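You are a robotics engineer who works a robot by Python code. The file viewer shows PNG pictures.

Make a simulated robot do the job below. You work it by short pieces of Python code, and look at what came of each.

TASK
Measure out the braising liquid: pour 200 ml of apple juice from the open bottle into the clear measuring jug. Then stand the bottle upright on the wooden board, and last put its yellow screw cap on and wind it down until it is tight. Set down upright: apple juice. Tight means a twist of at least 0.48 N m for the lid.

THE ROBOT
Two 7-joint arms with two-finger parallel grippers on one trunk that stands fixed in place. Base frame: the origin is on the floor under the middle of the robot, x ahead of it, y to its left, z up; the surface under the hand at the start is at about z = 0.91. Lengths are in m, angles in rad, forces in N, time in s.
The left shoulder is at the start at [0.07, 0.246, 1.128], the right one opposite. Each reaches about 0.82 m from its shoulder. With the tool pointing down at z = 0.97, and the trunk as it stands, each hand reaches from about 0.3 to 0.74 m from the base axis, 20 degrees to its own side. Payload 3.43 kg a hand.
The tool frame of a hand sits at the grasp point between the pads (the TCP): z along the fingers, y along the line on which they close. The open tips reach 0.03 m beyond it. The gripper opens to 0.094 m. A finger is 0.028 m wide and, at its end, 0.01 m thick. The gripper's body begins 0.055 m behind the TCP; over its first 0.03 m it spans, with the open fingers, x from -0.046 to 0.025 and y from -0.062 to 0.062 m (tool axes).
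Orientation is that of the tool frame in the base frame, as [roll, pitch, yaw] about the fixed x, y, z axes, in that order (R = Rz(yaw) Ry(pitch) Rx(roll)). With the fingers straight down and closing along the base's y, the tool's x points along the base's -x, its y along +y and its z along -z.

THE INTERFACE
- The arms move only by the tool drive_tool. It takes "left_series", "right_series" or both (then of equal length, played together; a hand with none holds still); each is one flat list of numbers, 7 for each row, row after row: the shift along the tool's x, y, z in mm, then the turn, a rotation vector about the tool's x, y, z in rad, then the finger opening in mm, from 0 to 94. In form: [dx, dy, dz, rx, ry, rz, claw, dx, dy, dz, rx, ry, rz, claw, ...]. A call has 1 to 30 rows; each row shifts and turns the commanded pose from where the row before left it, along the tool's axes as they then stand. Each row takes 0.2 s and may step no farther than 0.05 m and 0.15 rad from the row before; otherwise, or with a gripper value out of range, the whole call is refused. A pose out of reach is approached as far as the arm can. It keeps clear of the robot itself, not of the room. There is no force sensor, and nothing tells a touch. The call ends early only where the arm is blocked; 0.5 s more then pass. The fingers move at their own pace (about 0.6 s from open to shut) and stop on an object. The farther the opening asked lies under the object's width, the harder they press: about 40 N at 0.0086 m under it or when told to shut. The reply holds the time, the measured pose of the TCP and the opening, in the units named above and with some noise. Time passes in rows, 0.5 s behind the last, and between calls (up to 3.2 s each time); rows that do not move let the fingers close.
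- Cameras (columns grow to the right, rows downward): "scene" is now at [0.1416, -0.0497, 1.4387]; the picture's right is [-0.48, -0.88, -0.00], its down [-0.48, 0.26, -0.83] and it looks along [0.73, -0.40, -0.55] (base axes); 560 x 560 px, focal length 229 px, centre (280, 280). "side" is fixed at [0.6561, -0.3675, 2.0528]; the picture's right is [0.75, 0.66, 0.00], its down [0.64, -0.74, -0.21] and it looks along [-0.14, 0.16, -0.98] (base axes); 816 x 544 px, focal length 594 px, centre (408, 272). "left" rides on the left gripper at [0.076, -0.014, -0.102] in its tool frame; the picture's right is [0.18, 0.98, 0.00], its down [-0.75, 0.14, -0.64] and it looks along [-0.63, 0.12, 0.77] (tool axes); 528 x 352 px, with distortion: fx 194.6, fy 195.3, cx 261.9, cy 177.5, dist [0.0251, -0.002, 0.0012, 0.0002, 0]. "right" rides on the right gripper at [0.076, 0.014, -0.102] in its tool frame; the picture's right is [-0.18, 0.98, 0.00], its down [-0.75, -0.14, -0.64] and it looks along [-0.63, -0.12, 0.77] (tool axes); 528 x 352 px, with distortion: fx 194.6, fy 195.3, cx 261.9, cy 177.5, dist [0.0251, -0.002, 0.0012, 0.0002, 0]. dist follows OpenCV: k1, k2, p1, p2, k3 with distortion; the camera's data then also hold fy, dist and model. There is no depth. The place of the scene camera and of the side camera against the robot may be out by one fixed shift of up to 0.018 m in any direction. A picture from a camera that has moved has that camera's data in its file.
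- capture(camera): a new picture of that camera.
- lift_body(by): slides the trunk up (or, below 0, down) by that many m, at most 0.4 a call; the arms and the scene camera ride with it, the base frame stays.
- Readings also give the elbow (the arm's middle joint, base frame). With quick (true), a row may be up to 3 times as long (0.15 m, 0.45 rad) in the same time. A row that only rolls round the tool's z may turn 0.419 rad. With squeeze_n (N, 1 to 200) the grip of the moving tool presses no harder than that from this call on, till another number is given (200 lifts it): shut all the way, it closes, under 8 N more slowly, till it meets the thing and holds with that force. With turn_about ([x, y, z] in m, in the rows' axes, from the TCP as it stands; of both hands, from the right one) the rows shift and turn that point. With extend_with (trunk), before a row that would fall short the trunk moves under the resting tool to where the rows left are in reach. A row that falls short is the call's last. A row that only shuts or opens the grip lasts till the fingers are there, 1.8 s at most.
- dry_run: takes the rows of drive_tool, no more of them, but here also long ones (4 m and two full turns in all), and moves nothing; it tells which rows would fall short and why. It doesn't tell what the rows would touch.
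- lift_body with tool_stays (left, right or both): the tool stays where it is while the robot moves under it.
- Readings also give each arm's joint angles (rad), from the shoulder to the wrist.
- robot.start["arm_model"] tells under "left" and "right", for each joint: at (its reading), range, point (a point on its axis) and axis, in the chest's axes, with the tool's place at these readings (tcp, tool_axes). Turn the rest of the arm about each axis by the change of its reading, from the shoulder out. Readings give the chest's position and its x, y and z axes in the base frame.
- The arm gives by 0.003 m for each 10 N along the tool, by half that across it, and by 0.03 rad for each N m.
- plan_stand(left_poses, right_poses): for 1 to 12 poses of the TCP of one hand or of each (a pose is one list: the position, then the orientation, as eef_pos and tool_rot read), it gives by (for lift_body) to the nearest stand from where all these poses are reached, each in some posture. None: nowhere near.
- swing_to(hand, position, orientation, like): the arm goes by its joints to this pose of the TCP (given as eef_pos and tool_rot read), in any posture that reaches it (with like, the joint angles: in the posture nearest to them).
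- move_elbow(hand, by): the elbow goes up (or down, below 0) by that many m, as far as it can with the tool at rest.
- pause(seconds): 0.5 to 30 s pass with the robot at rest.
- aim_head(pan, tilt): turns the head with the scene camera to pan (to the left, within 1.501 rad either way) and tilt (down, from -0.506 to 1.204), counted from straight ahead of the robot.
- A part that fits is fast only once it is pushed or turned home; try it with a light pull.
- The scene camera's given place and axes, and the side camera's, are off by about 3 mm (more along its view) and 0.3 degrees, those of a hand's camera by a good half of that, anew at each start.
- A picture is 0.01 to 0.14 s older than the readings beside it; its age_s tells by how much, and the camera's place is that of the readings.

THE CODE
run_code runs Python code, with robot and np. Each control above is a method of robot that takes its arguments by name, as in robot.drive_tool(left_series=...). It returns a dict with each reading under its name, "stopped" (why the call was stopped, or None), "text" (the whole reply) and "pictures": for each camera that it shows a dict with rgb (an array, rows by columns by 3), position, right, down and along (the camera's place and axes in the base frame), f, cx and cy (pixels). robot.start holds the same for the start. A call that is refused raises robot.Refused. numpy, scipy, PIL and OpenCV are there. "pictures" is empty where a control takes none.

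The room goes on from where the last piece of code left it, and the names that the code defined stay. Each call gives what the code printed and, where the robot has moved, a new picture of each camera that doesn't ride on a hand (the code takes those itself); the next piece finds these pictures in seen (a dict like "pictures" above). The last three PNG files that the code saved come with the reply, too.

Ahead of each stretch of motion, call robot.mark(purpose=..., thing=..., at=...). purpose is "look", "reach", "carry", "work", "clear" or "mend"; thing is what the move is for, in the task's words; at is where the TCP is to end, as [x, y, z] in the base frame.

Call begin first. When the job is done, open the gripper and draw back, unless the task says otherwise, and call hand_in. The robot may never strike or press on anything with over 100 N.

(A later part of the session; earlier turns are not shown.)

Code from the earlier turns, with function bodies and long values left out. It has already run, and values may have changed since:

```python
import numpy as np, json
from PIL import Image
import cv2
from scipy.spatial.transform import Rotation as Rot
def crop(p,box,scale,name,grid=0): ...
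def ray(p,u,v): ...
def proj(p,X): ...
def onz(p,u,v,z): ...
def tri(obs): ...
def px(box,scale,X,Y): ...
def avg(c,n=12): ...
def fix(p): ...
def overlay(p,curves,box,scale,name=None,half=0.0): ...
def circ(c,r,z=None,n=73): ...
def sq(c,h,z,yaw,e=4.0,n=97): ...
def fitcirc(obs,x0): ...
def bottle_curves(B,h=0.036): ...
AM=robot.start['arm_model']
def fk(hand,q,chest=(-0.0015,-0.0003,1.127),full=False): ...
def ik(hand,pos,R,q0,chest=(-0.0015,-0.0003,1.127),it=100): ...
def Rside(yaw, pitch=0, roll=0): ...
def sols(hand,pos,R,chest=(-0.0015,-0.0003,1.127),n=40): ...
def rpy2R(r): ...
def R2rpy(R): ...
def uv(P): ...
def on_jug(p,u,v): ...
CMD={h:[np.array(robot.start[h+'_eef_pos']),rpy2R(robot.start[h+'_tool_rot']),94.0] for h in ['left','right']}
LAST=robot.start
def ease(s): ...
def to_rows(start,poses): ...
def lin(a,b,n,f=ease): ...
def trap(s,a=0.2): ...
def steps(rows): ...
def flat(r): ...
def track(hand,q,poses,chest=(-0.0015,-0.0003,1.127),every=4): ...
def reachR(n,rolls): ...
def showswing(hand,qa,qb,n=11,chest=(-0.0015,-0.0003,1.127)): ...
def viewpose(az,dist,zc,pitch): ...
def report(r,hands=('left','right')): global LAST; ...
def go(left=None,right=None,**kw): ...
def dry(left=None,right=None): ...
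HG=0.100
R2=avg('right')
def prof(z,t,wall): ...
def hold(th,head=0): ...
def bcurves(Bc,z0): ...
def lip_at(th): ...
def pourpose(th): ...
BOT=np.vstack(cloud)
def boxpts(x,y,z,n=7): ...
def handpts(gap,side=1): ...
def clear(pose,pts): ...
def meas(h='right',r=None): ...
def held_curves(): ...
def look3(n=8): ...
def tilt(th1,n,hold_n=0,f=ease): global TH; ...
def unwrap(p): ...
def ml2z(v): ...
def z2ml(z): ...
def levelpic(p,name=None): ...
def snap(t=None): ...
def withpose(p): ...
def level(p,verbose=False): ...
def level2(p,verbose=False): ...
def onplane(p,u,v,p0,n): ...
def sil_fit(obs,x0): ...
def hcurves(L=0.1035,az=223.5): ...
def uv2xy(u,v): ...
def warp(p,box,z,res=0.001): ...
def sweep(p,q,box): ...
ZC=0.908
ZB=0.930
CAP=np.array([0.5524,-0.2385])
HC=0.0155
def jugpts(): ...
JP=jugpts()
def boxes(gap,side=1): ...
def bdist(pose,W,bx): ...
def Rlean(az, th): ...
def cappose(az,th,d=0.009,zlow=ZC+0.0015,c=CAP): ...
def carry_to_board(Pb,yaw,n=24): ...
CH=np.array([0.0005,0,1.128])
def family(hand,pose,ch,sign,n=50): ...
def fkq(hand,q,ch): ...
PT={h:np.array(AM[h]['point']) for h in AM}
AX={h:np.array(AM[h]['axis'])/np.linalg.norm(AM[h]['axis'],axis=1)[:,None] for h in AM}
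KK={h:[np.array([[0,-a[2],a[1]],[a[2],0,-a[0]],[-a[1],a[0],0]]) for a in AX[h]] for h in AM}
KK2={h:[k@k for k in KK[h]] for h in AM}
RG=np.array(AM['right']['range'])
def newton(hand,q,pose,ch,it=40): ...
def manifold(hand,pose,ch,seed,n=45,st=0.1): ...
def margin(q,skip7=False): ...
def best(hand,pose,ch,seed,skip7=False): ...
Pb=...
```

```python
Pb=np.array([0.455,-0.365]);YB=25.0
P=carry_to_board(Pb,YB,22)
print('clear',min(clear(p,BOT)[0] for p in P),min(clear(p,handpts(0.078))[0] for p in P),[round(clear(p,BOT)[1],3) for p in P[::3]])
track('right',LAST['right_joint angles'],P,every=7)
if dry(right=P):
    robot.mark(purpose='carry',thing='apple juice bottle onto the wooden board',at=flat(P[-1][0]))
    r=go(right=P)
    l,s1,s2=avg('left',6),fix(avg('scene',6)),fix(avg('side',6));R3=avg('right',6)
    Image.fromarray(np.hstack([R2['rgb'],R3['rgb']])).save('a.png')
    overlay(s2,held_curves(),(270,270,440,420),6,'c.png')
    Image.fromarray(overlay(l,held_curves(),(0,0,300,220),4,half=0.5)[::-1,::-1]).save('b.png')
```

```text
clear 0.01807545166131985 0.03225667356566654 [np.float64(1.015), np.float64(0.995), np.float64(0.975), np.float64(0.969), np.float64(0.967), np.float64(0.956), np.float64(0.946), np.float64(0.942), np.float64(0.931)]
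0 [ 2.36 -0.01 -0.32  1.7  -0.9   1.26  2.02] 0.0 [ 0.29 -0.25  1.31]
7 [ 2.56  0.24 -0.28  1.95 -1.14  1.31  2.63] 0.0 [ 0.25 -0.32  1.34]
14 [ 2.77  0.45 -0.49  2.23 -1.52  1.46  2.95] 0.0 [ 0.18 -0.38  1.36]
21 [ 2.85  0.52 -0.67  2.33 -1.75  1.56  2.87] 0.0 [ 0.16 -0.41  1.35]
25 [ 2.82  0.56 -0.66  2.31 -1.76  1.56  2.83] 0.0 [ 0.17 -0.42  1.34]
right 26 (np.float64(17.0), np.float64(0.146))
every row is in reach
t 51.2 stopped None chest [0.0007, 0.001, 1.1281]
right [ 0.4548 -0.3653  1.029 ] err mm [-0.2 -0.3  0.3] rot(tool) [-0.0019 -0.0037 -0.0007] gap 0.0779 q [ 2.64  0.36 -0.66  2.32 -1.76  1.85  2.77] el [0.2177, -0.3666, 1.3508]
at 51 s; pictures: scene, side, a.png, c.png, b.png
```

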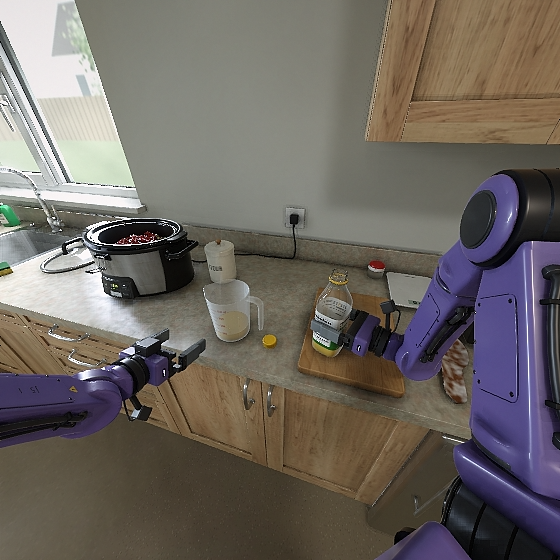

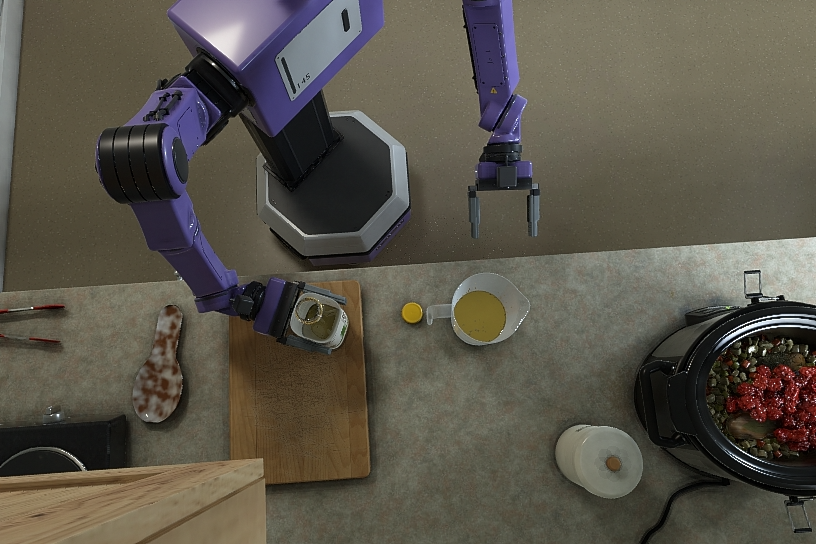

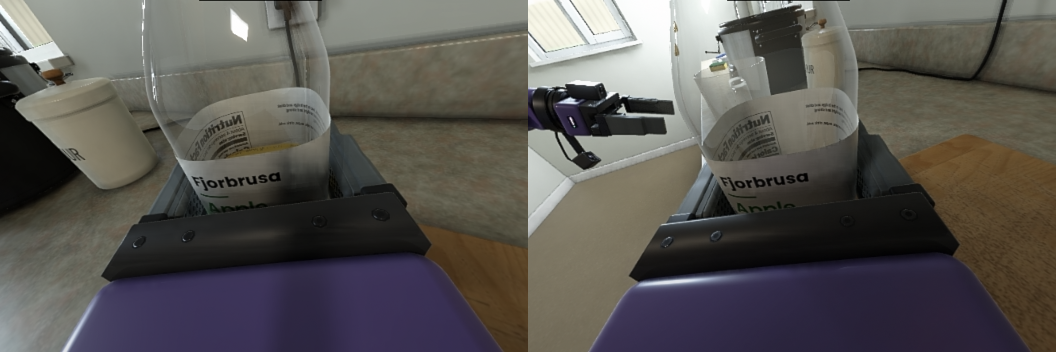

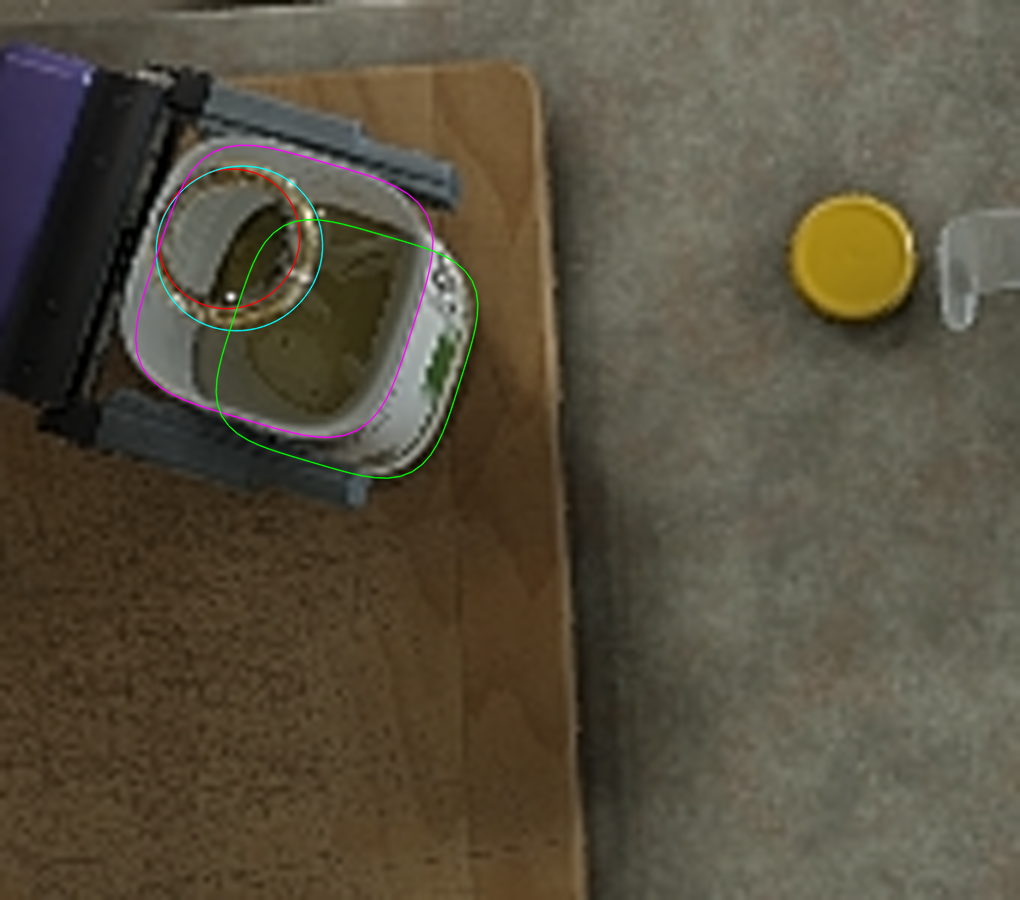

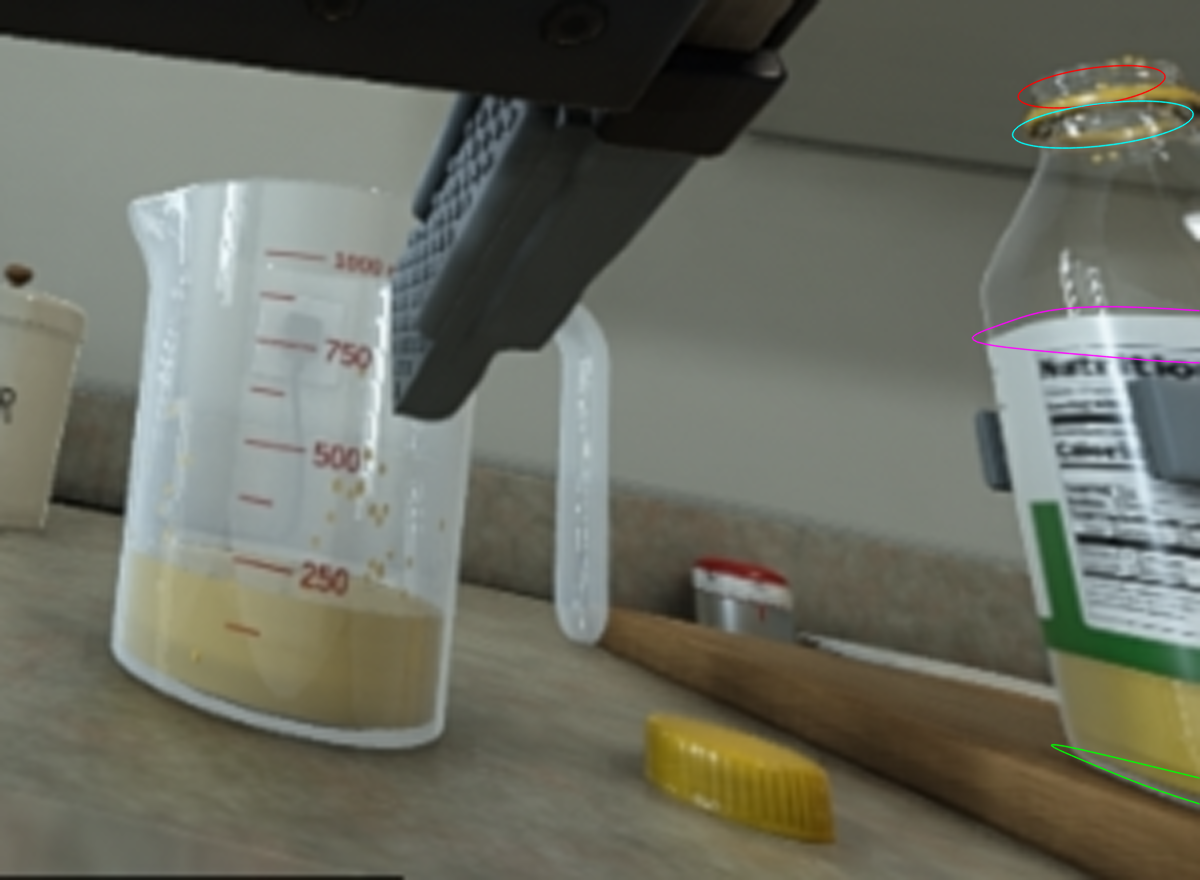

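```python
def botworld(c): return np.stack([c[0]+BOT[:,1],c[1]+BOT[:,2],BOT[:,0]+HG+ZB+0.001],1)
BW=botworld(Pb)
ad=Rside(YB)[:,2]
rel=[CMD['right'][0],CMD['right'][1],94]
up=[np.r_[Pb,1.215]-0.01*ad,Rside(YB,25,-15),94]
Pup=[rel]
for s in np.arange(1,9)/8:
    e=trap(s,0.25);k=np.clip((e-0.35)/0.65,0,1)
    Pup.append([rel[0]+(up[0]-rel[0])*e,Rside(YB,25*k,-15*k),94])
print('up clear',[round(bdist(p,BW,boxes(0.094)).min(),3) for p in Pup])
qu=track('right',LAST['right_joint angles'],Pup,CH,4)
CG=cappose(195,21,0.012);print('cap clear',bdist(CG,JP,boxes(0.06)).round(3),bdist(CG,BW,boxes(0.06)).round(3))
for dd in (0.14,0.18,0.22):
    tgt=[CG[0]-dd*CG[1][:,2],CG[1],94]
    M=[m for m in manifold('right',tgt,CH,[2.4,1.1,1.0,2.0,-0.8,-1.6,1.0]) if margin(m[0])>0.15]
    for q,el in M[::4]:
        path=[fkq('right',qu+(q-qu)*s,CH) for s in np.linspace(0,1,31)]
        T=np.array([p[0] for p in path]);d_=(T[-1]-T[0])/np.linalg.norm(T[-1]-T[0])
        print(dd,q.round(2),el.round(2),'dev',np.linalg.norm(np.cross(T-T[0],d_),axis=1).max().round(3),'bottle',round(min(bdist(p,BW,boxes(0.094)).min() for p in path),3),'jug',round(min(bdist(p,JP,boxes(0.094)).min() for p in path),3),'zmin',T[:,2].min().round(3),'zmax',T[:,2].max().round(3))
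dry(right=Pup)
```

```text
up clear [np.float64(0.005), np.float64(0.005), np.float64(0.005), np.float64(0.005), np.float64(0.011), np.float64(0.021), np.float64(0.023), np.float64(0.027), np.float64(0.029)]
0 [ 2.64  0.36 -0.66  2.32 -1.76  1.85  2.77] 0.0 [ 0.22 -0.37  1.35]
4 [ 2.44 -0.35 -1.    2.38 -1.82  2.39  3.  ] 0.002 [ 0.26 -0.17  1.33]
5 [ 2.26 -0.4  -1.27  2.36 -1.95  2.58  3.  ] 0.0491 [ 0.29 -0.16  1.3 ]
6 [ 2.14 -0.4  -1.52  2.32 -2.16  2.76  3.  ] 0.0878 [ 0.31 -0.16  1.28]
7 [ 2.1  -0.4  -1.65  2.26 -2.33  2.86  2.95] 0.0952 [ 0.31 -0.16  1.27]
8 [ 2.1  -0.4  -1.68  2.23 -2.37  2.86  2.95] 0.0955 [ 0.31 -0.16  1.27]
cap clear [0.028 0.01  0.028 0.032 0.084 0.039] [0.017 0.066 0.113 0.055 0.051 0.015]
0.14 [ 1.2   1.05  2.37  2.04 -0.97 -2.22  1.37] [ 0.23 -0.49  1.09] dev 0.457 bottle 0.01 jug 0.053 zmin 0.693 zmax 1.194
0.14 [ 1.42  1.13  2.11  2.04 -0.98 -2.04  1.28] [ 0.22 -0.5   1.12] dev 0.425 bottle 0.011 jug 0.053 zmin 0.698 zmax 1.194
0.14 [ 1.66  1.17  1.84  2.04 -0.98 -1.9   1.22] [ 0.21 -0.5   1.15] dev 0.395 bottle 0.011 jug 0.055 zmin 0.708 zmax 1.194
0.14 [ 1.91  1.18  1.56  2.04 -0.97 -1.78  1.16] [ 0.2  -0.5   1.17] dev 0.367 bottle 0.011 jug 0.054 zmin 0.723 zmax 1.194
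0.14 [ 2.16  1.17  1.28  2.04 -0.95 -1.67  1.1 ] [ 0.19 -0.5   1.2 ] dev 0.34 bottle 0.011 jug 0.049 zmin 0.746 zmax 1.194
0.14 [ 2.41  1.12  1.    2.04 -0.93 -1.54  1.03] [ 0.18 -0.5   1.23] dev 0.314 bottle 0.0 jug 0.046 zmin 0.777 zmax 1.194
0.14 [ 2.63  1.03  0.74  2.04 -0.88 -1.39  0.95] [ 0.17 -0.48  1.26] dev 0.288 bottle 0.0 jug 0.043 zmin 0.817 zmax 1.194
0.14 [ 2.81  0.89  0.51  2.04 -0.8  -1.22  0.82] [ 0.16 -0.46  1.3 ] dev 0.26 bottle 0.0 jug 0.021 zmin 0.863 zmax 1.194
0.18 [ 1.3   1.05  2.38  2.03 -0.81 -2.34  1.46] [ 0.23 -0.49  1.11] dev 0.469 bottle 0.011 jug 0.067 zmin 0.692 zmax 1.194
0.18 [ 1.51  1.13  2.13  2.03 -0.84 -2.15  1.35] [ 0.22 -0.5   1.13] dev 0.441 bottle 0.013 jug 0.066 zmin 0.701 zmax 1.194
0.18 [ 1.75  1.18  1.86  2.03 -0.85 -2.01  1.27] [ 0.2  -0.5   1.16] dev 0.413 bottle 0.013 jug 0.064 zmin 0.713 zmax 1.194
0.18 [ 2.    1.19  1.58  2.03 -0.85 -1.89  1.2 ] [ 0.19 -0.5   1.18] dev 0.387 bottle 0.013 jug 0.062 zmin 0.731 zmax 1.194
0.18 [ 2.25  1.18  1.3   2.03 -0.84 -1.78  1.14] [ 0.18 -0.5   1.21] dev 0.36 bottle 0.004 jug 0.055 zmin 0.757 zmax 1.194
0.18 [ 2.49  1.14  1.02  2.03 -0.81 -1.65  1.06] [ 0.17 -0.5   1.23] dev 0.334 bottle 0.0 jug 0.047 zmin 0.79 zmax 1.194
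0.18 [ 2.72  1.05  0.76  2.03 -0.77 -1.51  0.97] [ 0.16 -0.49  1.27] dev 0.305 bottle 0.0 jug 0.034 zmin 0.832 zmax 1.194
0.22 [ 2.8   1.05  0.78  2.01 -0.66 -1.62  0.99] [ 0.14 -0.49  1.27] dev 0.321 bottle 0.0 jug 0.013 zmin 0.847 zmax 1.194
0.22 [ 2.58  1.14  1.04  2.01 -0.7  -1.76  1.09] [ 0.16 -0.5   1.24] dev 0.354 bottle 0.0 jug 0.041 zmin 0.804 zmax 1.194
0.22 [ 2.33  1.18  1.32  2.01 -0.71 -1.88  1.18] [ 0.18 -0.5   1.22] dev 0.384 bottle 0.0 jug 0.057 zmin 0.768 zmax 1.194
0.22 [ 2.08  1.19  1.6   2.01 -0.72 -2.    1.25] [ 0.19 -0.5   1.2 ] dev 0.413 bottle 0.013 jug 0.07 zmin 0.74 zmax 1.194
0.22 [ 1.84  1.17  1.87  2.01 -0.71 -2.13  1.34] [ 0.2  -0.5   1.17] dev 0.441 bottle 0.013 jug 0.073 zmin 0.718 zmax 1.194
0.22 [ 1.6   1.13  2.14  2.01 -0.69 -2.28  1.44] [ 0.22 -0.5   1.15] dev 0.468 bottle 0.012 jug 0.077 zmin 0.703 zmax 1.194
0.22 [ 1.41  1.05  2.38  2.01 -0.64 -2.47  1.57] [ 0.23 -0.49  1.12] dev 0.494 bottle 0.011 jug 0.085 zmin 0.692 zmax 1.194
right 9 (np.float64(31.1), np.float64(0.13))
right hand would fall short: row 5, 6, 7, 8, 9 (row 5: the arm would meet the robot's body; short by 0.005 m and 0.017 rad; another posture of the arm reaches the last pose; with extend_with the robot looks for a place from which the rows are in reach)
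at 51 s; pictures: scene, side
```

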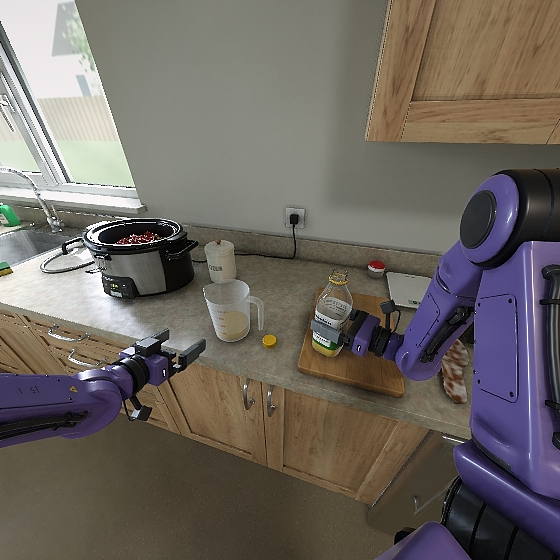

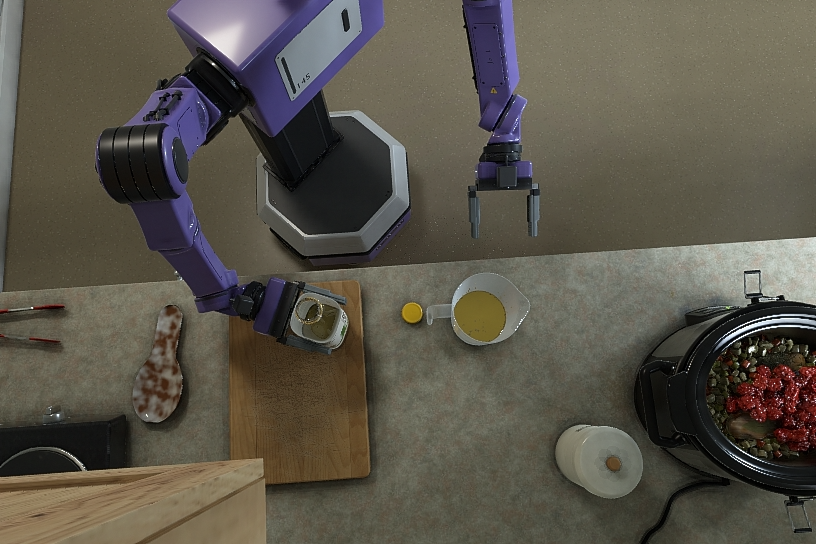

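```python
BWs=BW[::5];JPs=JP[::7]
def armclear(p,W):
    pos,R,P,Ax=p;d=bdist([pos,R],W,boxes(0.094)).min()
    a,b=P[3],P[5];t=np.clip((W-a)@(b-a)/((b-a)@(b-a)),0,1)
    return min(d,np.linalg.norm(W-(a+t[:,None]*(b-a)),axis=1).min()-0.06)
def lowest(p):
    C=np.vstack([boxpts(*b,2) for b in boxes(0.094)]);return (p[0]+C@p[1].T)[:,2].min()
qn=np.array(LAST['right_joint angles'])
def trackq(q,poses):
    for p in poses:
        q,e=ik('right',p[0],p[1],q,CH)
        if e>1e-3: return None
    return q
starts=[]
for bk,upz,pit,dy in ((0.09,0.03,0,0),(0.10,0.05,20,0),(0.11,0.06,35,0),(0.11,0.08,45,0),(0.12,0.05,45,-15),(0.12,0.05,35,-25)):
    b0=[rel[0]-0.07*ad+[0,0,0.02],rel[1],94]
    b1=[rel[0]-bk*ad+[0,0,upz],Rside(YB+dy,pit,-20 if pit else 0),94]
    q=trackq(qn,lin(rel,b0,4)+lin(b0,b1,6));print(bk,upz,pit,dy,None if q is None else q.round(2))
    if q is not None: starts.append(((bk,upz,pit,dy),q,b1))
res=[]
for dd,offx in ((0.08,0),(0.12,0),(0.10,-0.05),(0.10,-0.09)):
    tgt=[CG[0]-dd*CG[1][:,2]+[offx,0,0],CG[1],94]
    M=[m for m in manifold('right',tgt,CH,[2.4,0.9,0.7,2.0,-1.0,-1.2,1.0]) if margin(m[0])>0.06 and m[0][5]<0]
    for key,qs,b1 in starts:
        for q,el in M[::5]:
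            path=[fkq('right',qs+(q-qs)*s,CH) for s in np.linspace(0,1,15)]
            T=np.array([p[0] for p in path]);d_=(T[-1]-T[0])/np.linalg.norm(T[-1]-T[0])
            dev=np.linalg.norm(np.cross(T-T[0],d_),axis=1).max();sink=min(T[0,2],T[-1,2])-T[:,2].min()
            res.append((round(min(armclear(p,BWs) for p in path[1:]),3),round(dev,3),round(sink,3),round(min(lowest(p) for p in path),3),key,dd,offx,q.round(2)))
res.sort(key=lambda r:-r[0])
for r_ in [r for r in res if r[2]<0.05 and r[1]<0.2][:14]: print(r_)
print(len(res));
for r_ in res[:5]: print(r_)
```

```text
0.09 0.03 0 0 [ 2.85  0.37 -1.01  2.42 -2.12  1.97  2.76]
0.1 0.05 20 0 [ 2.83 -0.02 -1.1   2.45 -2.12  1.8   2.81]
0.11 0.06 35 0 [ 2.69 -0.27 -1.2   2.41 -2.23  1.84  3.  ]
0.11 0.08 45 0 None
0.12 0.05 45 -15 None
0.12 0.05 35 -25 None
(np.float64(-0.02), np.float64(0.165), np.float64(0.0), np.float64(0.981), (0.1, 0.05, 20, 0), 0.08, 0, array([ 2.81, -0.29, -0.21,  2.01,  1.01, -0.74, -0.74]))
(np.float64(-0.021), np.float64(0.175), np.float64(0.0), np.float64(0.978), (0.11, 0.06, 35, 0), 0.08, 0, array([ 2.81, -0.29, -0.21,  2.01,  1.01, -0.74, -0.74]))
(np.float64(-0.027), np.float64(0.165), np.float64(0.0), np.float64(0.982), (0.09, 0.03, 0, 0), 0.08, 0, array([ 2.81, -0.29, -0.21,  2.01,  1.01, -0.74, -0.74]))
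(np.float64(-0.028), np.float64(0.153), np.float64(0.0), np.float64(0.98), (0.1, 0.05, 20, 0), 0.08, 0, array([ 2.84, -0.1 , -0.11,  2.01,  0.63, -0.62, -0.53]))
(np.float64(-0.03), np.float64(0.162), np.float64(0.002), np.float64(0.976), (0.11, 0.06, 35, 0), 0.08, 0, array([ 2.84, -0.1 , -0.11,  2.01,  0.63, -0.62, -0.53]))
(np.float64(-0.032), np.float64(0.138), np.float64(0.003), np.float64(0.978), (0.1, 0.05, 20, 0), 0.08, 0, array([ 2.85,  0.07, -0.02,  2.01,  0.26, -0.57, -0.26]))
(np.float64(-0.033), np.float64(0.152), np.float64(0.0), np.float64(0.979), (0.09, 0.03, 0, 0), 0.08, 0, array([ 2.84, -0.1 , -0.11,  2.01,  0.63, -0.62, -0.53]))
(np.float64(-0.033), np.float64(0.12), np.float64(0.01), np.float64(0.958), (0.1, 0.05, 20, 0), 0.08, 0, array([ 2.85,  0.22,  0.06,  2.01, -0.1 , -0.58,  0.03]))
(np.float64(-0.034), np.float64(0.105), np.float64(0.028), np.float64(0.928), (0.1, 0.05, 20, 0), 0.08, 0, array([ 2.83,  0.4 ,  0.15,  2.01, -0.44, -0.66,  0.33]))
(np.float64(-0.034), np.float64(0.147), np.float64(0.006), np.float64(0.975), (0.11, 0.06, 35, 0), 0.08, 0, array([ 2.85,  0.07, -0.02,  2.01,  0.26, -0.57, -0.26]))
(np.float64(-0.036), np.float64(0.135), np.float64(0.002), np.float64(0.964), (0.09, 0.03, 0, 0), 0.08, 0, array([ 2.85,  0.07, -0.02,  2.01,  0.26, -0.57, -0.26]))
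(np.float64(-0.037), np.float64(0.132), np.float64(0.015), np.float64(0.96), (0.11, 0.06, 35, 0), 0.08, 0, array([ 2.85,  0.22,  0.06,  2.01, -0.1 , -0.58,  0.03]))
(np.float64(-0.038), np.float64(0.094), np.float64(0.026), np.float64(0.922), (0.09, 0.03, 0, 0), 0.08, 0, array([ 2.83,  0.4 ,  0.15,  2.01, -0.44, -0.66,  0.33]))
(np.float64(-0.038), np.float64(0.115), np.float64(0.008), np.float64(0.945), (0.09, 0.03, 0, 0), 0.08, 0, array([ 2.85,  0.22,  0.06,  2.01, -0.1 , -0.58,  0.03]))
102
(np.float64(0.003), np.float64(0.274), np.float64(0.242), np.float64(0.744), (0.11, 0.06, 35, 0), 0.1, -0.09, array([ 1.55,  1.38,  1.9 ,  2.36, -1.03, -1.83,  1.29]))
(np.float64(0.002), np.float64(0.323), np.float64(0.256), np.float64(0.729), (0.11, 0.06, 35, 0), 0.1, -0.05, array([ 1.4 ,  1.26,  2.03,  2.21, -1.06, -1.88,  1.27]))
(np.float64(0.0), np.float64(0.181), np.float64(0.145), np.float64(0.803), (0.09, 0.03, 0, 0), 0.08, 0, array([ 1.84,  1.15,  1.46,  2.01, -1.14, -1.61,  1.09]))
(np.float64(0.0), np.float64(0.223), np.float64(0.184), np.float64(0.771), (0.1, 0.05, 20, 0), 0.08, 0, array([ 1.84,  1.15,  1.46,  2.01, -1.14, -1.61,  1.09]))
(np.float64(0.0), np.float64(0.179), np.float64(0.161), np.float64(0.794), (0.1, 0.05, 20, 0), 0.08, 0, array([ 2.15,  1.11,  1.11,  2.01, -1.11, -1.46,  1.03]))
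at 51 s; pictures: none, as the robot has not moved
```

```python
DZ=0.125;ch=CH+[0,0,DZ]
print('cap',best('right',CG,ch,[2.34,0.58,0.37,1.9,-1.23,-0.59,0.92]))
for az in (120,160,195,230,270): print('lean',az,best('right',cappose(az,21,0.012,1.152+0.02,Pb),ch,[2.4,1.3,1.2,2.0,-0.6,-2.0,1.0-np.radians(az-192)]))
print('straight',best('right',[np.r_[Pb,1.18],Rlean(180,0)],ch,[2.6,0.8,0.6,1.9,-0.5,-2.0,1.0]))
for yaw,pit in ((-65,0),(-65,8),(-65,15)):
    R=Rside(yaw,pit,180);print('left',yaw,pit,best('left',[np.r_[Pb,1.058]-0.008*R[:,2],R],ch,[1.3,-0.25,1.5,1.2,-0.3,0.4,-1.8]))
from scipy.interpolate import CubicSpline,PchipInterpolator
def spline(keys,n,f=lambda s:trap(s,0.15)):
    # keys: x,y,z,yaw,pitch,roll,gap
    K=np.array(keys,float);Rk=[Rside(*k[3:6]) for k in K]
    d=[max(np.linalg.norm(K[i+1,:3]-K[i,:3])/0.04,np.linalg.norm(Rot.from_matrix(Rk[i].T@Rk[i+1]).as_rotvec())/0.14) for i in range(len(K)-1)]
    t=np.r_[0,np.cumsum(d)];S=PchipInterpolator(t/t[-1],K)
    return [[v[:3],Rside(*v[3:6]),round(v[6])] for v in [S(f(s)) for s in np.arange(1,n+1)/n]]
PG=CG[0]-0.085*CG[1][:,2];print(PG)
z0=1.029+DZ
keys=[[*Pb,z0,25,0,0,94],[0.393,-0.385,z0+0.005,29,3,-12,94],[0.385,-0.30,z0-0.03,42,22,-60,85],[0.44,-0.245,1.07,35,48,-125,70],[*PG,15,69,-180,60]]
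Pt=spline(keys,30)
print(steps(to_rows([np.r_[Pb,z0],Rside(25),94],Pt)))
q=qn.copy()
for i,p in enumerate(Pt):
    q,e=ik('right',p[0],p[1],q,ch);f_=fkq('right',q,ch)
    if i%2==1: print(i,q.round(2),round(e,4),f_[2][3].round(2),'clear',round(armclear(f_,BWs),3))
```

```text
cap m=0.68 n=78 q=[ 2.24  0.28  0.15  1.83 -1.09 -0.18  0.71] el=[ 0.31 -0.32  1.4 ]
lean 120 m=0.45 n=28 q=[ 2.52  1.21  0.92  2.06 -0.8  -2.16  2.52] el=[ 0.16 -0.51  1.34]
lean 160 m=0.36 n=28 q=[ 2.59  1.43  0.92  2.15 -0.94 -1.97  1.67] el=[ 0.12 -0.53  1.3 ]
lean 195 m=0.41 n=28 q=[ 2.08  1.55  1.46  2.1  -0.87 -1.89  0.91] el=[ 0.1  -0.54  1.27]
lean 230 m=0.56 n=32 q=[ 2.4   1.52  1.1   1.95 -0.65 -1.88  0.2 ] el=[ 0.11 -0.53  1.27]
lean 270 m=0.77 n=52 q=[ 2.17  1.38  1.26  1.73 -0.36 -2.09 -0.44] el=[ 0.14 -0.53  1.29]
straight m=0.64 n=54 q=[ 2.3   1.28  1.08  1.87 -0.59 -2.13  1.29] el=[ 0.16 -0.52  1.31]
left -65 0 m=0.12 n=30 q=[ 1.01 -0.28  1.55  1.11 -0.98  0.36 -1.31] el=[0.3  0.14 1.11]
left -65 8 m=0.13 n=25 q=[ 1.05 -0.27  1.59  1.16 -0.34  0.37 -1.92] el=[0.31 0.14 1.12]
left -65 15 m=0.12 n=22 q=[ 1.14 -0.28  1.56  1.18  0.03  0.46 -2.2 ] el=[0.32 0.14 1.14]
[ 0.5144 -0.2487  1.0219]
(np.float64(24.6), np.float64(0.131))
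1 [ 2.68  0.38 -0.73  2.34 -1.85  1.87  2.72] 0.0 [ 0.21 -0.37  1.48] clear 0.024
3 [ 2.77  0.4  -0.9   2.38 -2.06  1.89  2.57] 0.0 [ 0.18 -0.38  1.49] clear 0.029
5 [ 2.79  0.37 -0.9   2.37 -2.11  1.82  2.43] 0.0 [ 0.18 -0.37  1.49] clear 0.019
7 [ 2.79  0.32 -0.86  2.4  -2.11  1.72  2.27] 0.0 [ 0.18 -0.36  1.5 ] clear 0.0
9 [ 2.79  0.26 -0.79  2.45 -2.07  1.61  2.11] 0.0 [ 0.18 -0.34  1.5 ] clear 0.007
11 [ 2.79  0.19 -0.72  2.49 -1.99  1.5   1.95] 0.0 [ 0.19 -0.32  1.51] clear 0.035
13 [ 2.79  0.11 -0.64  2.51 -1.88  1.4   1.79] 0.0059 [ 0.19 -0.3   1.51] clear 0.044
15 [ 2.78  0.02 -0.54  2.51 -1.74  1.29  1.64] 0.011 [ 0.2  -0.27  1.51] clear 0.036
17 [ 2.75 -0.08 -0.44  2.51 -1.62  1.19  1.52] 0.0022 [ 0.21 -0.23  1.51] clear 0.031
19 [ 2.72 -0.19 -0.37  2.47 -1.53  1.1   1.43] 0.0 [ 0.21 -0.2   1.5 ] clear 0.023
21 [ 2.67 -0.29 -0.33  2.4  -1.5   1.    1.35] 0.0 [ 0.22 -0.17  1.49] clear 0.004
23 [ 2.61 -0.39 -0.31  2.31 -1.51  0.9   1.32] 0.0 [ 0.23 -0.14  1.47] clear 0.002
25 [ 2.56 -0.4  -0.28  2.18 -1.62  0.72  1.38] 0.0001 [ 0.24 -0.14  1.46] clear 0.003
27 [ 2.5  -0.4  -0.27  2.07 -1.79  0.64  1.49] 0.0001 [ 0.26 -0.14  1.45] clear 0.004
29 [ 2.47 -0.4  -0.28  2.03 -1.87  0.63  1.53] 0.0001 [ 0.26 -0.14  1.45] clear 0.006
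at 51 s; pictures: none, as the robot has not moved
```

```python
AZC,THC=182,22.5
CG=cappose(AZC,THC,0.012);print('cap clear',bdist(CG,JP,boxes(0.06)).round(3),bdist(CG,BW,boxes(0.06)).round(3))
def trk(q,poses,ch):
    for p in poses:
        q,Jm,ok,P_=newton('right',q,p,ch,15)
        if not ok or margin(q)<0.02: return None
    return q
tg=[]
for dd in (0.10,0.15,0.20):
    tgt=[CG[0]-dd*CG[1][:,2],CG[1],94]
    M=[m for m in manifold('right',tgt,ch,[2.4,0.9,0.7,2.0,-1.0,-1.2,1.0]) if margin(m[0])>0.15 and m[0][5]<0 and 0.3<m[0][1]<1.2]
    tg+=[(dd,m[0]) for m in M[::5]]
print(len(tg))
rng=np.random.default_rng(1);res=[]
import time;T0=time.time()
while time.time()-T0<40:
    mid=[rng.uniform(0.44,0.56),rng.uniform(-0.36,-0.18),rng.uniform(1.20,1.29),rng.uniform(20,60),rng.uniform(-10,20),rng.uniform(-60,0),94]
    keys=[[*Pb,z0,25,0,0,94],[*(Pb+[0.005,0.004]),1.222,26,mid[4]*0.3,mid[5]*0.2,94],mid]
    Pt=spline(keys,10);qs=trk(qn,Pt,ch)
    if qs is None: continue
    c0=min(bdist(p,BWs,boxes(0.094)).min() for p in Pt[2:])
    for dd,q in tg:
        path=[fkq('right',qs+(q-qs)*s,ch) for s in np.linspace(0,1,11)]
        T=np.array([p[0] for p in path]);d_=(T[-1]-T[0])/np.linalg.norm(T[-1]-T[0])
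        dev=np.linalg.norm(np.cross(T-T[0],d_),axis=1).max();sink=min(T[0,2],T[-1,2])-T[:,2].min()
        if dev>0.17 or sink>0.03: continue
        res.append((round(min(c0,min(armclear(p,BWs) for p in path)),3),round(min(bdist(p,JPs,boxes(0.094)).min() for p in path),3),round(dev,3),np.round(mid,2),dd,qs.round(2),q.round(2)))
res.sort(key=lambda r:-min(r[0],r[1]))
print(len(res))
for r_ in res[:12]: print(*r_)
```

```text
cap clear [0.028 0.011 0.022 0.039 0.085 0.041] [0.024 0.073 0.123 0.052 0.078 0.039]
20
2116
0.023 0.082 0.066 [  0.46  -0.21   1.26  51.48  -4.25 -11.86  94.  ] 0.2 [ 2.89  0.08 -0.4   2.37 -1.87  1.85  2.84] [ 2.8   0.82  0.38  2.24 -1.12 -1.01  1.26]
0.023 0.08 0.036 [  0.45  -0.25   1.23  49.01   9.62 -34.13  94.  ] 0.2 [ 2.89 -0.02 -0.52  2.36 -1.94  1.72  2.62] [ 2.8   0.82  0.38  2.24 -1.12 -1.01  1.26]
0.023 0.057 0.058 [  0.54  -0.25   1.27  33.67   6.31 -48.22  94.  ] 0.2 [ 2.8  -0.25 -0.45  2.21 -1.43  1.59  2.62] [ 2.8   0.82  0.38  2.24 -1.12 -1.01  1.26]
0.023 0.086 0.062 [  0.51  -0.21   1.27  34.6    3.45 -37.94  94.  ] 0.2 [ 2.89 -0.28 -0.33  2.37 -1.35  1.63  2.67] [ 2.8   0.82  0.38  2.24 -1.12 -1.01  1.26]
0.023 0.089 0.065 [  0.45  -0.19   1.25  50.96   5.88 -23.31  94.  ] 0.2 [ 2.94 -0.13 -0.36  2.44 -1.78  1.75  2.79] [ 2.8   0.82  0.38  2.24 -1.12 -1.01  1.26]
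0.023 0.084 0.038 [  0.47  -0.26   1.25  39.96   2.73 -25.46  94.  ] 0.2 [ 2.88 -0.03 -0.51  2.38 -1.73  1.75  2.72] [ 2.8   0.82  0.38  2.24 -1.12 -1.01  1.26]
0.023 0.065 0.059 [  0.47  -0.22   1.23  56.51   5.45 -41.78  94.  ] 0.2 [ 2.81  0.1  -0.41  2.27 -1.99  1.74  2.41] [ 2.8   0.82  0.38  2.24 -1.12 -1.01  1.26]
0.023 0.074 0.049 [  0.5   -0.22   1.26  42.5   16.1  -48.16  94.  ] 0.2 [ 2.9  -0.33 -0.44  2.3  -1.68  1.6   2.68] [ 2.8   0.82  0.38  2.24 -1.12 -1.01  1.26]
0.023 0.072 0.048 [  0.49  -0.24   1.23  44.28  11.86 -52.16  94.  ] 0.2 [ 2.83 -0.11 -0.46  2.3  -1.74  1.64  2.4 ] [ 2.8   0.82  0.38  2.24 -1.12 -1.01  1.26]
0.023 0.07 0.075 [  0.48  -0.19   1.29  59.7   -8.72 -10.41  94.  ] 0.2 [ 2.84  0.12 -0.3   2.23 -1.94  1.9   2.92] [ 2.8   0.82  0.38  2.24 -1.12 -1.01  1.26]
0.023 0.081 0.101 [  0.48  -0.19   1.29  59.7   -8.72 -10.41  94.  ] 0.2 [ 2.84  0.12 -0.3   2.23 -1.94  1.9   2.92] [ 2.59  1.04  0.63  2.24 -1.19 -1.28  1.37]
0.023 0.092 0.142 [  0.48  -0.19   1.29  59.7   -8.72 -10.41  94.  ] 0.2 [ 2.84  0.12 -0.3   2.23 -1.94  1.9   2.92] [ 2.3   1.17  0.95  2.24 -1.22 -1.48  1.44]
at 51 s; pictures: none, as the robot has not moved
```

```python
mid=[0.485,-0.235,1.255,45,3,-35,94]
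keys=[[*Pb,z0,25,0,0,94],[*(Pb+[0.005,0.004]),1.222,26,1,-6,94],mid]
Pt=spline(keys,9,lambda s:trap(s,0.25));qs=trk(qn,Pt,ch);print(qs, [round(bdist(p,BW,boxes(0.094)).min(),3) for p in Pt])
for dd in (0.17,0.20):
    tgt=[CG[0]-dd*CG[1][:,2],CG[1],94]
    M=[m for m in manifold('right',tgt,ch,[2.4,0.9,0.7,2.0,-1.0,-1.2,1.0]) if margin(m[0])>0.15 and m[0][5]<0 and 0.8<m[0][1]<1.3]
    for q,el in M[::3]:
        path=[fkq('right',qs+(q-qs)*s,ch) for s in np.linspace(0,1,21)]
        T=np.array([p[0] for p in path]);d_=(T[-1]-T[0])/np.linalg.norm(T[-1]-T[0])
        dev=np.linalg.norm(np.cross(T-T[0],d_),axis=1).max();sink=min(T[0,2],T[-1,2])-T[:,2].min()
        dn=lin(tgt,CG,6)+lin(CG,tgt,6)+lin(tgt,[cappose(200,THC,0.012,1.19,CAP-[0.03,0.03])[0],Rlean(195,THC),0],5)+[cappose(a,THC,0.012,1.18,Pb) for a in (205,215)]
        qq=trk(q,dn,ch)
        print(dd,q.round(2),'bottle',round(min(armclear(p,BWs) for p in path),3),'jug',round(min(bdist(p,JPs,boxes(0.094)).min() for p in path),3),'dev',round(dev,3),'sink',round(sink,3),'ymax',T[:,1].max().round(2),'neck',None if qq is None else qq.round(2))
dry(right=[[p[0]-[0,0,DZ],p[1],94] for p in Pt])
```

```text
[ 2.8658 -0.0334 -0.4413  2.3203 -1.7491  1.7355  2.5955] [np.float64(0.024), np.float64(0.032), np.float64(0.035), np.float64(0.036), np.float64(0.039), np.float64(0.045), np.float64(0.056), np.float64(0.063), np.float64(0.065)]
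0.17 [ 2.67  0.83  0.42  2.21 -1.23 -0.98  1.3 ] bottle 0.022 jug 0.072 dev 0.052 sink 0.018 ymax -0.19 neck None
0.17 [ 2.55  0.97  0.57  2.21 -1.28 -1.14  1.36] bottle 0.022 jug 0.077 dev 0.071 sink 0.028 ymax -0.17 neck None
0.17 [ 2.4   1.07  0.75  2.21 -1.3  -1.28  1.4 ] bottle 0.022 jug 0.081 dev 0.098 sink 0.038 ymax -0.14 neck [ 2.7   1.56  0.84  2.03 -0.74 -1.86  0.48]
0.17 [ 2.22  1.14  0.94  2.21 -1.32 -1.4   1.43] bottle 0.022 jug 0.081 dev 0.129 sink 0.048 ymax -0.12 neck [ 2.47  1.56  1.08  2.03 -0.74 -1.86  0.48]
0.17 [ 2.03  1.19  1.15  2.21 -1.33 -1.5   1.45] bottle 0.022 jug 0.082 dev 0.162 sink 0.055 ymax -0.09 neck [ 2.23  1.56  1.31  2.03 -0.74 -1.86  0.49]
0.17 [ 1.83  1.21  1.36  2.21 -1.34 -1.58  1.47] bottle 0.022 jug 0.082 dev 0.196 sink 0.061 ymax -0.05 neck [ 2.    1.56  1.54  2.03 -0.74 -1.87  0.49]
0.17 [ 1.64  1.22  1.57  2.21 -1.34 -1.66  1.48] bottle 0.022 jug 0.081 dev 0.23 sink 0.066 ymax -0.03 neck [ 1.77  1.56  1.78  2.03 -0.75 -1.87  0.49]
0.17 [ 1.44  1.21  1.78  2.21 -1.35 -1.73  1.5 ] bottle 0.022 jug 0.081 dev 0.264 sink 0.069 ymax 0.0 neck [ 1.54  1.56  2.01  2.03 -0.75 -1.87  0.49]
0.17 [ 1.24  1.19  1.99  2.21 -1.35 -1.82  1.52] bottle 0.022 jug 0.081 dev 0.297 sink 0.072 ymax 0.03 neck [ 1.29  1.56  2.26  2.03 -0.75 -1.88  0.5 ]
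0.17 [ 1.05  1.14  2.19  2.21 -1.35 -1.92  1.54] bottle 0.022 jug 0.081 dev 0.33 sink 0.076 ymax 0.06 neck [ 1.02  1.55  2.53  2.03 -0.75 -1.88  0.5 ]
0.17 [ 0.88  1.08  2.39  2.21 -1.35 -2.04  1.56] bottle 0.022 jug 0.081 dev 0.363 sink 0.082 ymax 0.08 neck None
0.2 [ 2.8   0.82  0.38  2.24 -1.12 -1.01  1.26] bottle 0.023 jug 0.075 dev 0.054 sink 0.022 ymax -0.2 neck None
0.2 [ 2.69  0.97  0.52  2.24 -1.17 -1.17  1.33] bottle 0.023 jug 0.083 dev 0.068 sink 0.034 ymax -0.18 neck None
0.2 [ 2.54  1.08  0.69  2.24 -1.2  -1.32  1.39] bottle 0.023 jug 0.087 dev 0.09 sink 0.046 ymax -0.16 neck [ 2.79  1.56  0.75  2.03 -0.74 -1.85  0.48]
0.2 [ 2.36  1.15  0.89  2.24 -1.22 -1.44  1.43] bottle 0.023 jug 0.093 dev 0.118 sink 0.057 ymax -0.13 neck [ 2.56  1.56  0.98  2.03 -0.74 -1.86  0.48]
0.2 [ 2.18  1.2   1.09  2.24 -1.23 -1.54  1.46] bottle 0.023 jug 0.097 dev 0.148 sink 0.067 ymax -0.1 neck [ 2.33  1.56  1.22  2.03 -0.74 -1.86  0.49]
0.2 [ 1.98  1.23  1.3   2.24 -1.24 -1.62  1.48] bottle 0.023 jug 0.098 dev 0.181 sink 0.075 ymax -0.07 neck [ 2.1   1.56  1.45  2.03 -0.74 -1.87  0.49]
0.2 [ 1.78  1.24  1.51  2.24 -1.24 -1.7   1.5 ] bottle 0.023 jug 0.1 dev 0.213 sink 0.081 ymax -0.04 neck [ 1.87  1.56  1.68  2.03 -0.75 -1.87  0.49]
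0.2 [ 1.58  1.24  1.72  2.24 -1.24 -1.77  1.53] bottle 0.023 jug 0.101 dev 0.245 sink 0.087 ymax -0.01 neck [ 1.63  1.56  1.92  2.03 -0.75 -1.87  0.49]
0.2 [ 1.39  1.22  1.93  2.24 -1.24 -1.85  1.55] bottle 0.023 jug 0.101 dev 0.277 sink 0.091 ymax 0.02 neck [ 1.39  1.56  2.16  2.03 -0.75 -1.87  0.49]
0.2 [ 1.19  1.18  2.13  2.24 -1.24 -1.95  1.58] bottle 0.023 jug 0.101 dev 0.309 sink 0.096 ymax 0.04 neck [ 1.12  1.56  2.43  2.03 -0.75 -1.88  0.5 ]
0.2 [ 1.01  1.13  2.33  2.24 -1.23 -2.06  1.61] bottle 0.023 jug 0.102 dev 0.339 sink 0.102 ymax 0.07 neck None
right 9 (np.float64(35.2), np.float64(0.151))
every row is in reach
at 51 s; pictures: scene, side
```

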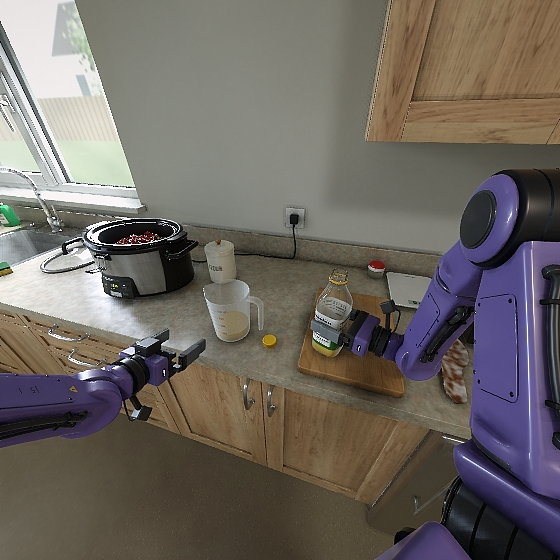

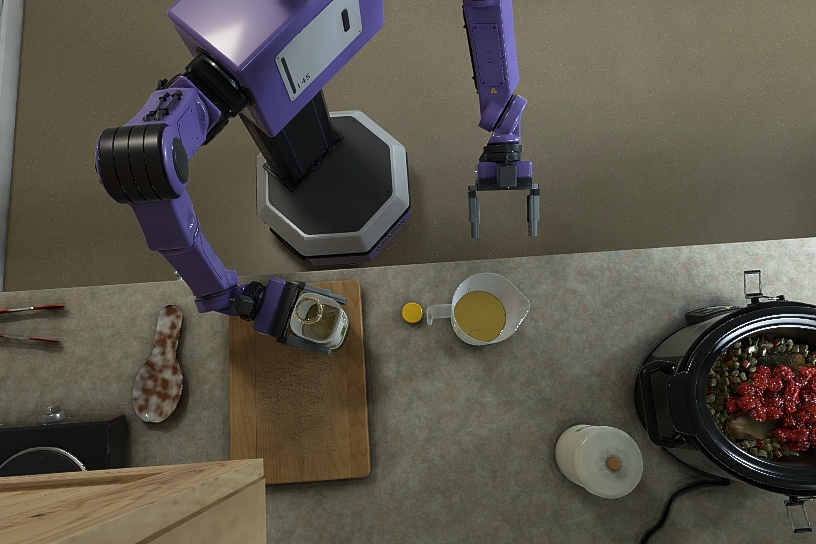

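```python
robot.mark(purpose='clear',thing='apple juice bottle',at=[0.455,-0.365,float(z0)])
go(right=[rel])
r=robot.lift_body(by=DZ)
for h in CMD: CMD[h]=[CMD[h][0]+[0,0,DZ],CMD[h][1],CMD[h][2]]
report(r)
if not r['stopped'] and r['right_finger_gap']>0.09:
    robot.mark(purpose='reach',thing='yellow screw cap',at=flat(CG[0]))
    Pt=spline(keys,10,lambda s:trap(s,0.25))
    if dry(right=Pt): go(right=Pt)
ch=np.array(LAST['chest position'])
tgt=[CG[0]-0.17*CG[1][:,2],CG[1],94]
qT=newton('right',np.array([2.4,1.07,0.75,2.21,-1.3,-1.28,1.4]),tgt,ch)[0]
qs=np.array(LAST['right_joint angles']);pl,Rl=meas('left');LW=pl+handpts(0.094,-1)@Rl.T
path=[fkq('right',qs+(qT-qs)*s,ch) for s in np.linspace(0,1,21)]
print(qT,'bottle',[round(armclear(p,BWs),3) for p in path[::2]],'jug',min(bdist(p,JPs,boxes(0.094)).min() for p in path),'left',min(armclear(p,LW) for p in path),'zmin',min(p[0][2] for p in path),tgt[0])
```

```text
t 52.2 stopped None chest [0.0004, 0.0012, 1.1281]
right [ 0.4549 -0.3654  1.0287] err mm [-0.1 -0.4  0. ] rot(tool) [-0.0069 -0.0038 -0.0003] gap 0.0939 q [ 2.64  0.36 -0.66  2.32 -1.76  1.85  2.78] el [0.2177, -0.3648, 1.3466]
t 54.4 stopped None chest [0.0006, -0.0004, 1.2528]
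left [ 0.5737 -0.0142  1.1312] err mm [ 0.6 -0.5 -2.3] rot(tool) [-0.0019 -0.0023 -0.0013] gap 0.0938 q [ 2.49 -0.13  0.3   1.92 -0.93  0.83  0.09] el [0.2649, 0.1973, 1.4639]
right [ 0.4549 -0.364   1.1534] err mm [-0.1  1.  -0.3] rot(tool) [-0.0029 -0.0028 -0.0003] gap 0.0939 q [ 2.64  0.36 -0.66  2.32 -1.75  1.85  2.78] el [0.2171, -0.3623, 1.4731]
right 10 (np.float64(31.8), np.float64(0.135))
every row is in reach
t 57.1 stopped None chest [0.0011, 0.0006, 1.2528]
right [ 0.4858 -0.2351  1.2547] err mm [ 0.8 -0.1 -0.3] rot(tool) [-0.0044 -0.0002  0.002 ] gap 0.0939 q [ 2.79 -0.18 -0.49  2.32 -1.74  1.92  2.57] el [0.1938, -0.2042, 1.514]
[ 2.4016  1.0771  0.7446  2.2136 -1.3018 -1.2857  1.3973] bottle [np.float64(0.065), np.float64(0.039), np.float64(0.03), np.float64(0.031), np.float64(0.043), np.float64(0.057), np.float64(0.07), np.float64(0.076), np.float64(0.074), np.float64(0.059), np.float64(0.022)] jug 0.08092867649971952 left 0.04398313485109843 zmin 1.046846404438476 [ 0.4778 -0.2411  1.0996]
at 57 s; pictures: scene, side
```

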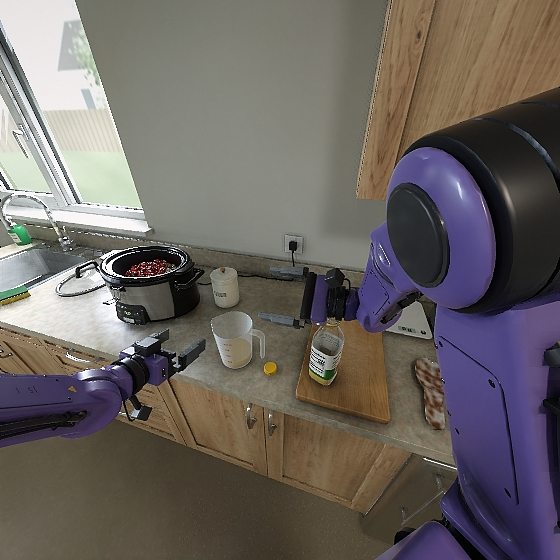

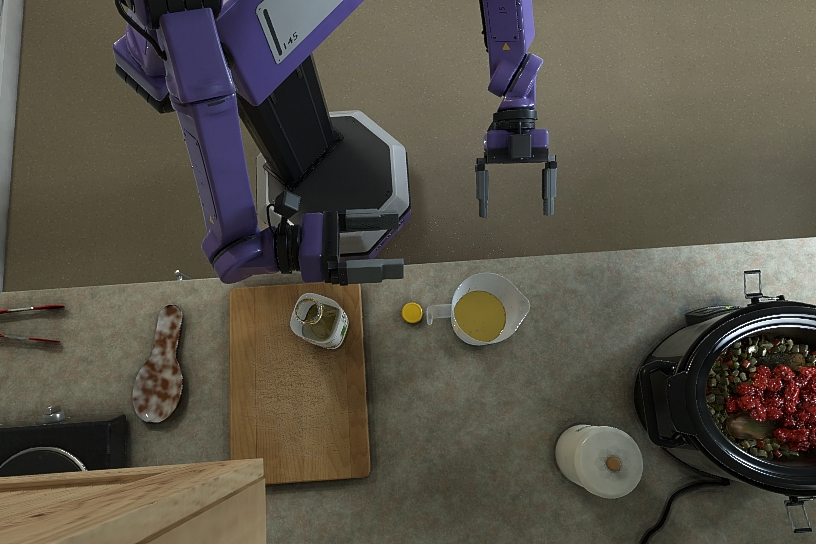

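```python
tgt=[CG[0]-0.135*CG[1][:,2],CG[1],94]
qT=newton('right',np.array([2.33,1.05,0.77,2.17,-1.38,-1.22,1.42]),tgt,ch)[0]
path=[fkq('right',qs+(qT-qs)*s,ch) for s in np.linspace(0,1,21)]
cb_,cj_,cl_=min(armclear(p,BWs) for p in path),min(bdist(p,JPs,boxes(0.094)).min() for p in path),min(armclear(p,LW) for p in path)
sink=tgt[0][2]-min(p[0][2] for p in path)
print(qT,cb_,cj_,cl_,sink)
if cb_>0.018 and cj_>0.03 and cl_>0.03 and sink<0.047:
    r=robot.swing_to(hand='right',position=flat(tgt[0]),orientation=flat(R2rpy(tgt[1])),like=flat(qT))
    CMD['right']=list(tgt);report(r,['right'])
    R4=avg('right',8)
    capc=[circ(CAP,0.0203,ZC),circ(CAP,0.0196,ZC+HC)]
    overlay(R4,capc+hcurves(0.101,224.3),(0,0,528,352),2,'a.png',half=0.5)
    u,v=proj(R4,np.r_[CAP,0.92])[0].astype(int)
    overlay(R4,capc+hcurves(0.101,224.3),(u-45,max(0,v-35),u+45,v+55),10,'b.png',half=0.5)
```

```text
[ 2.2901  1.0392  0.7505  2.1645 -1.4039 -1.2045  1.3991] 0.021956777666236448 0.06961452504797272 0.04607162031870381 0.03964598007062392
t 61.0 stopped None chest [-0.0001, -0.0013, 1.2507]
right [ 0.492  -0.2386  1.0669] err mm [ 0.9  2.  -0.4] rot(tool) [-0.0016  0.0017 -0.0025] gap 0.0939 q [ 2.35  1.    0.69  2.16 -1.39 -1.16  1.39] el [0.2105, -0.4785, 1.3559]
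at 61 s; pictures: scene, side, a.png, b.png
```

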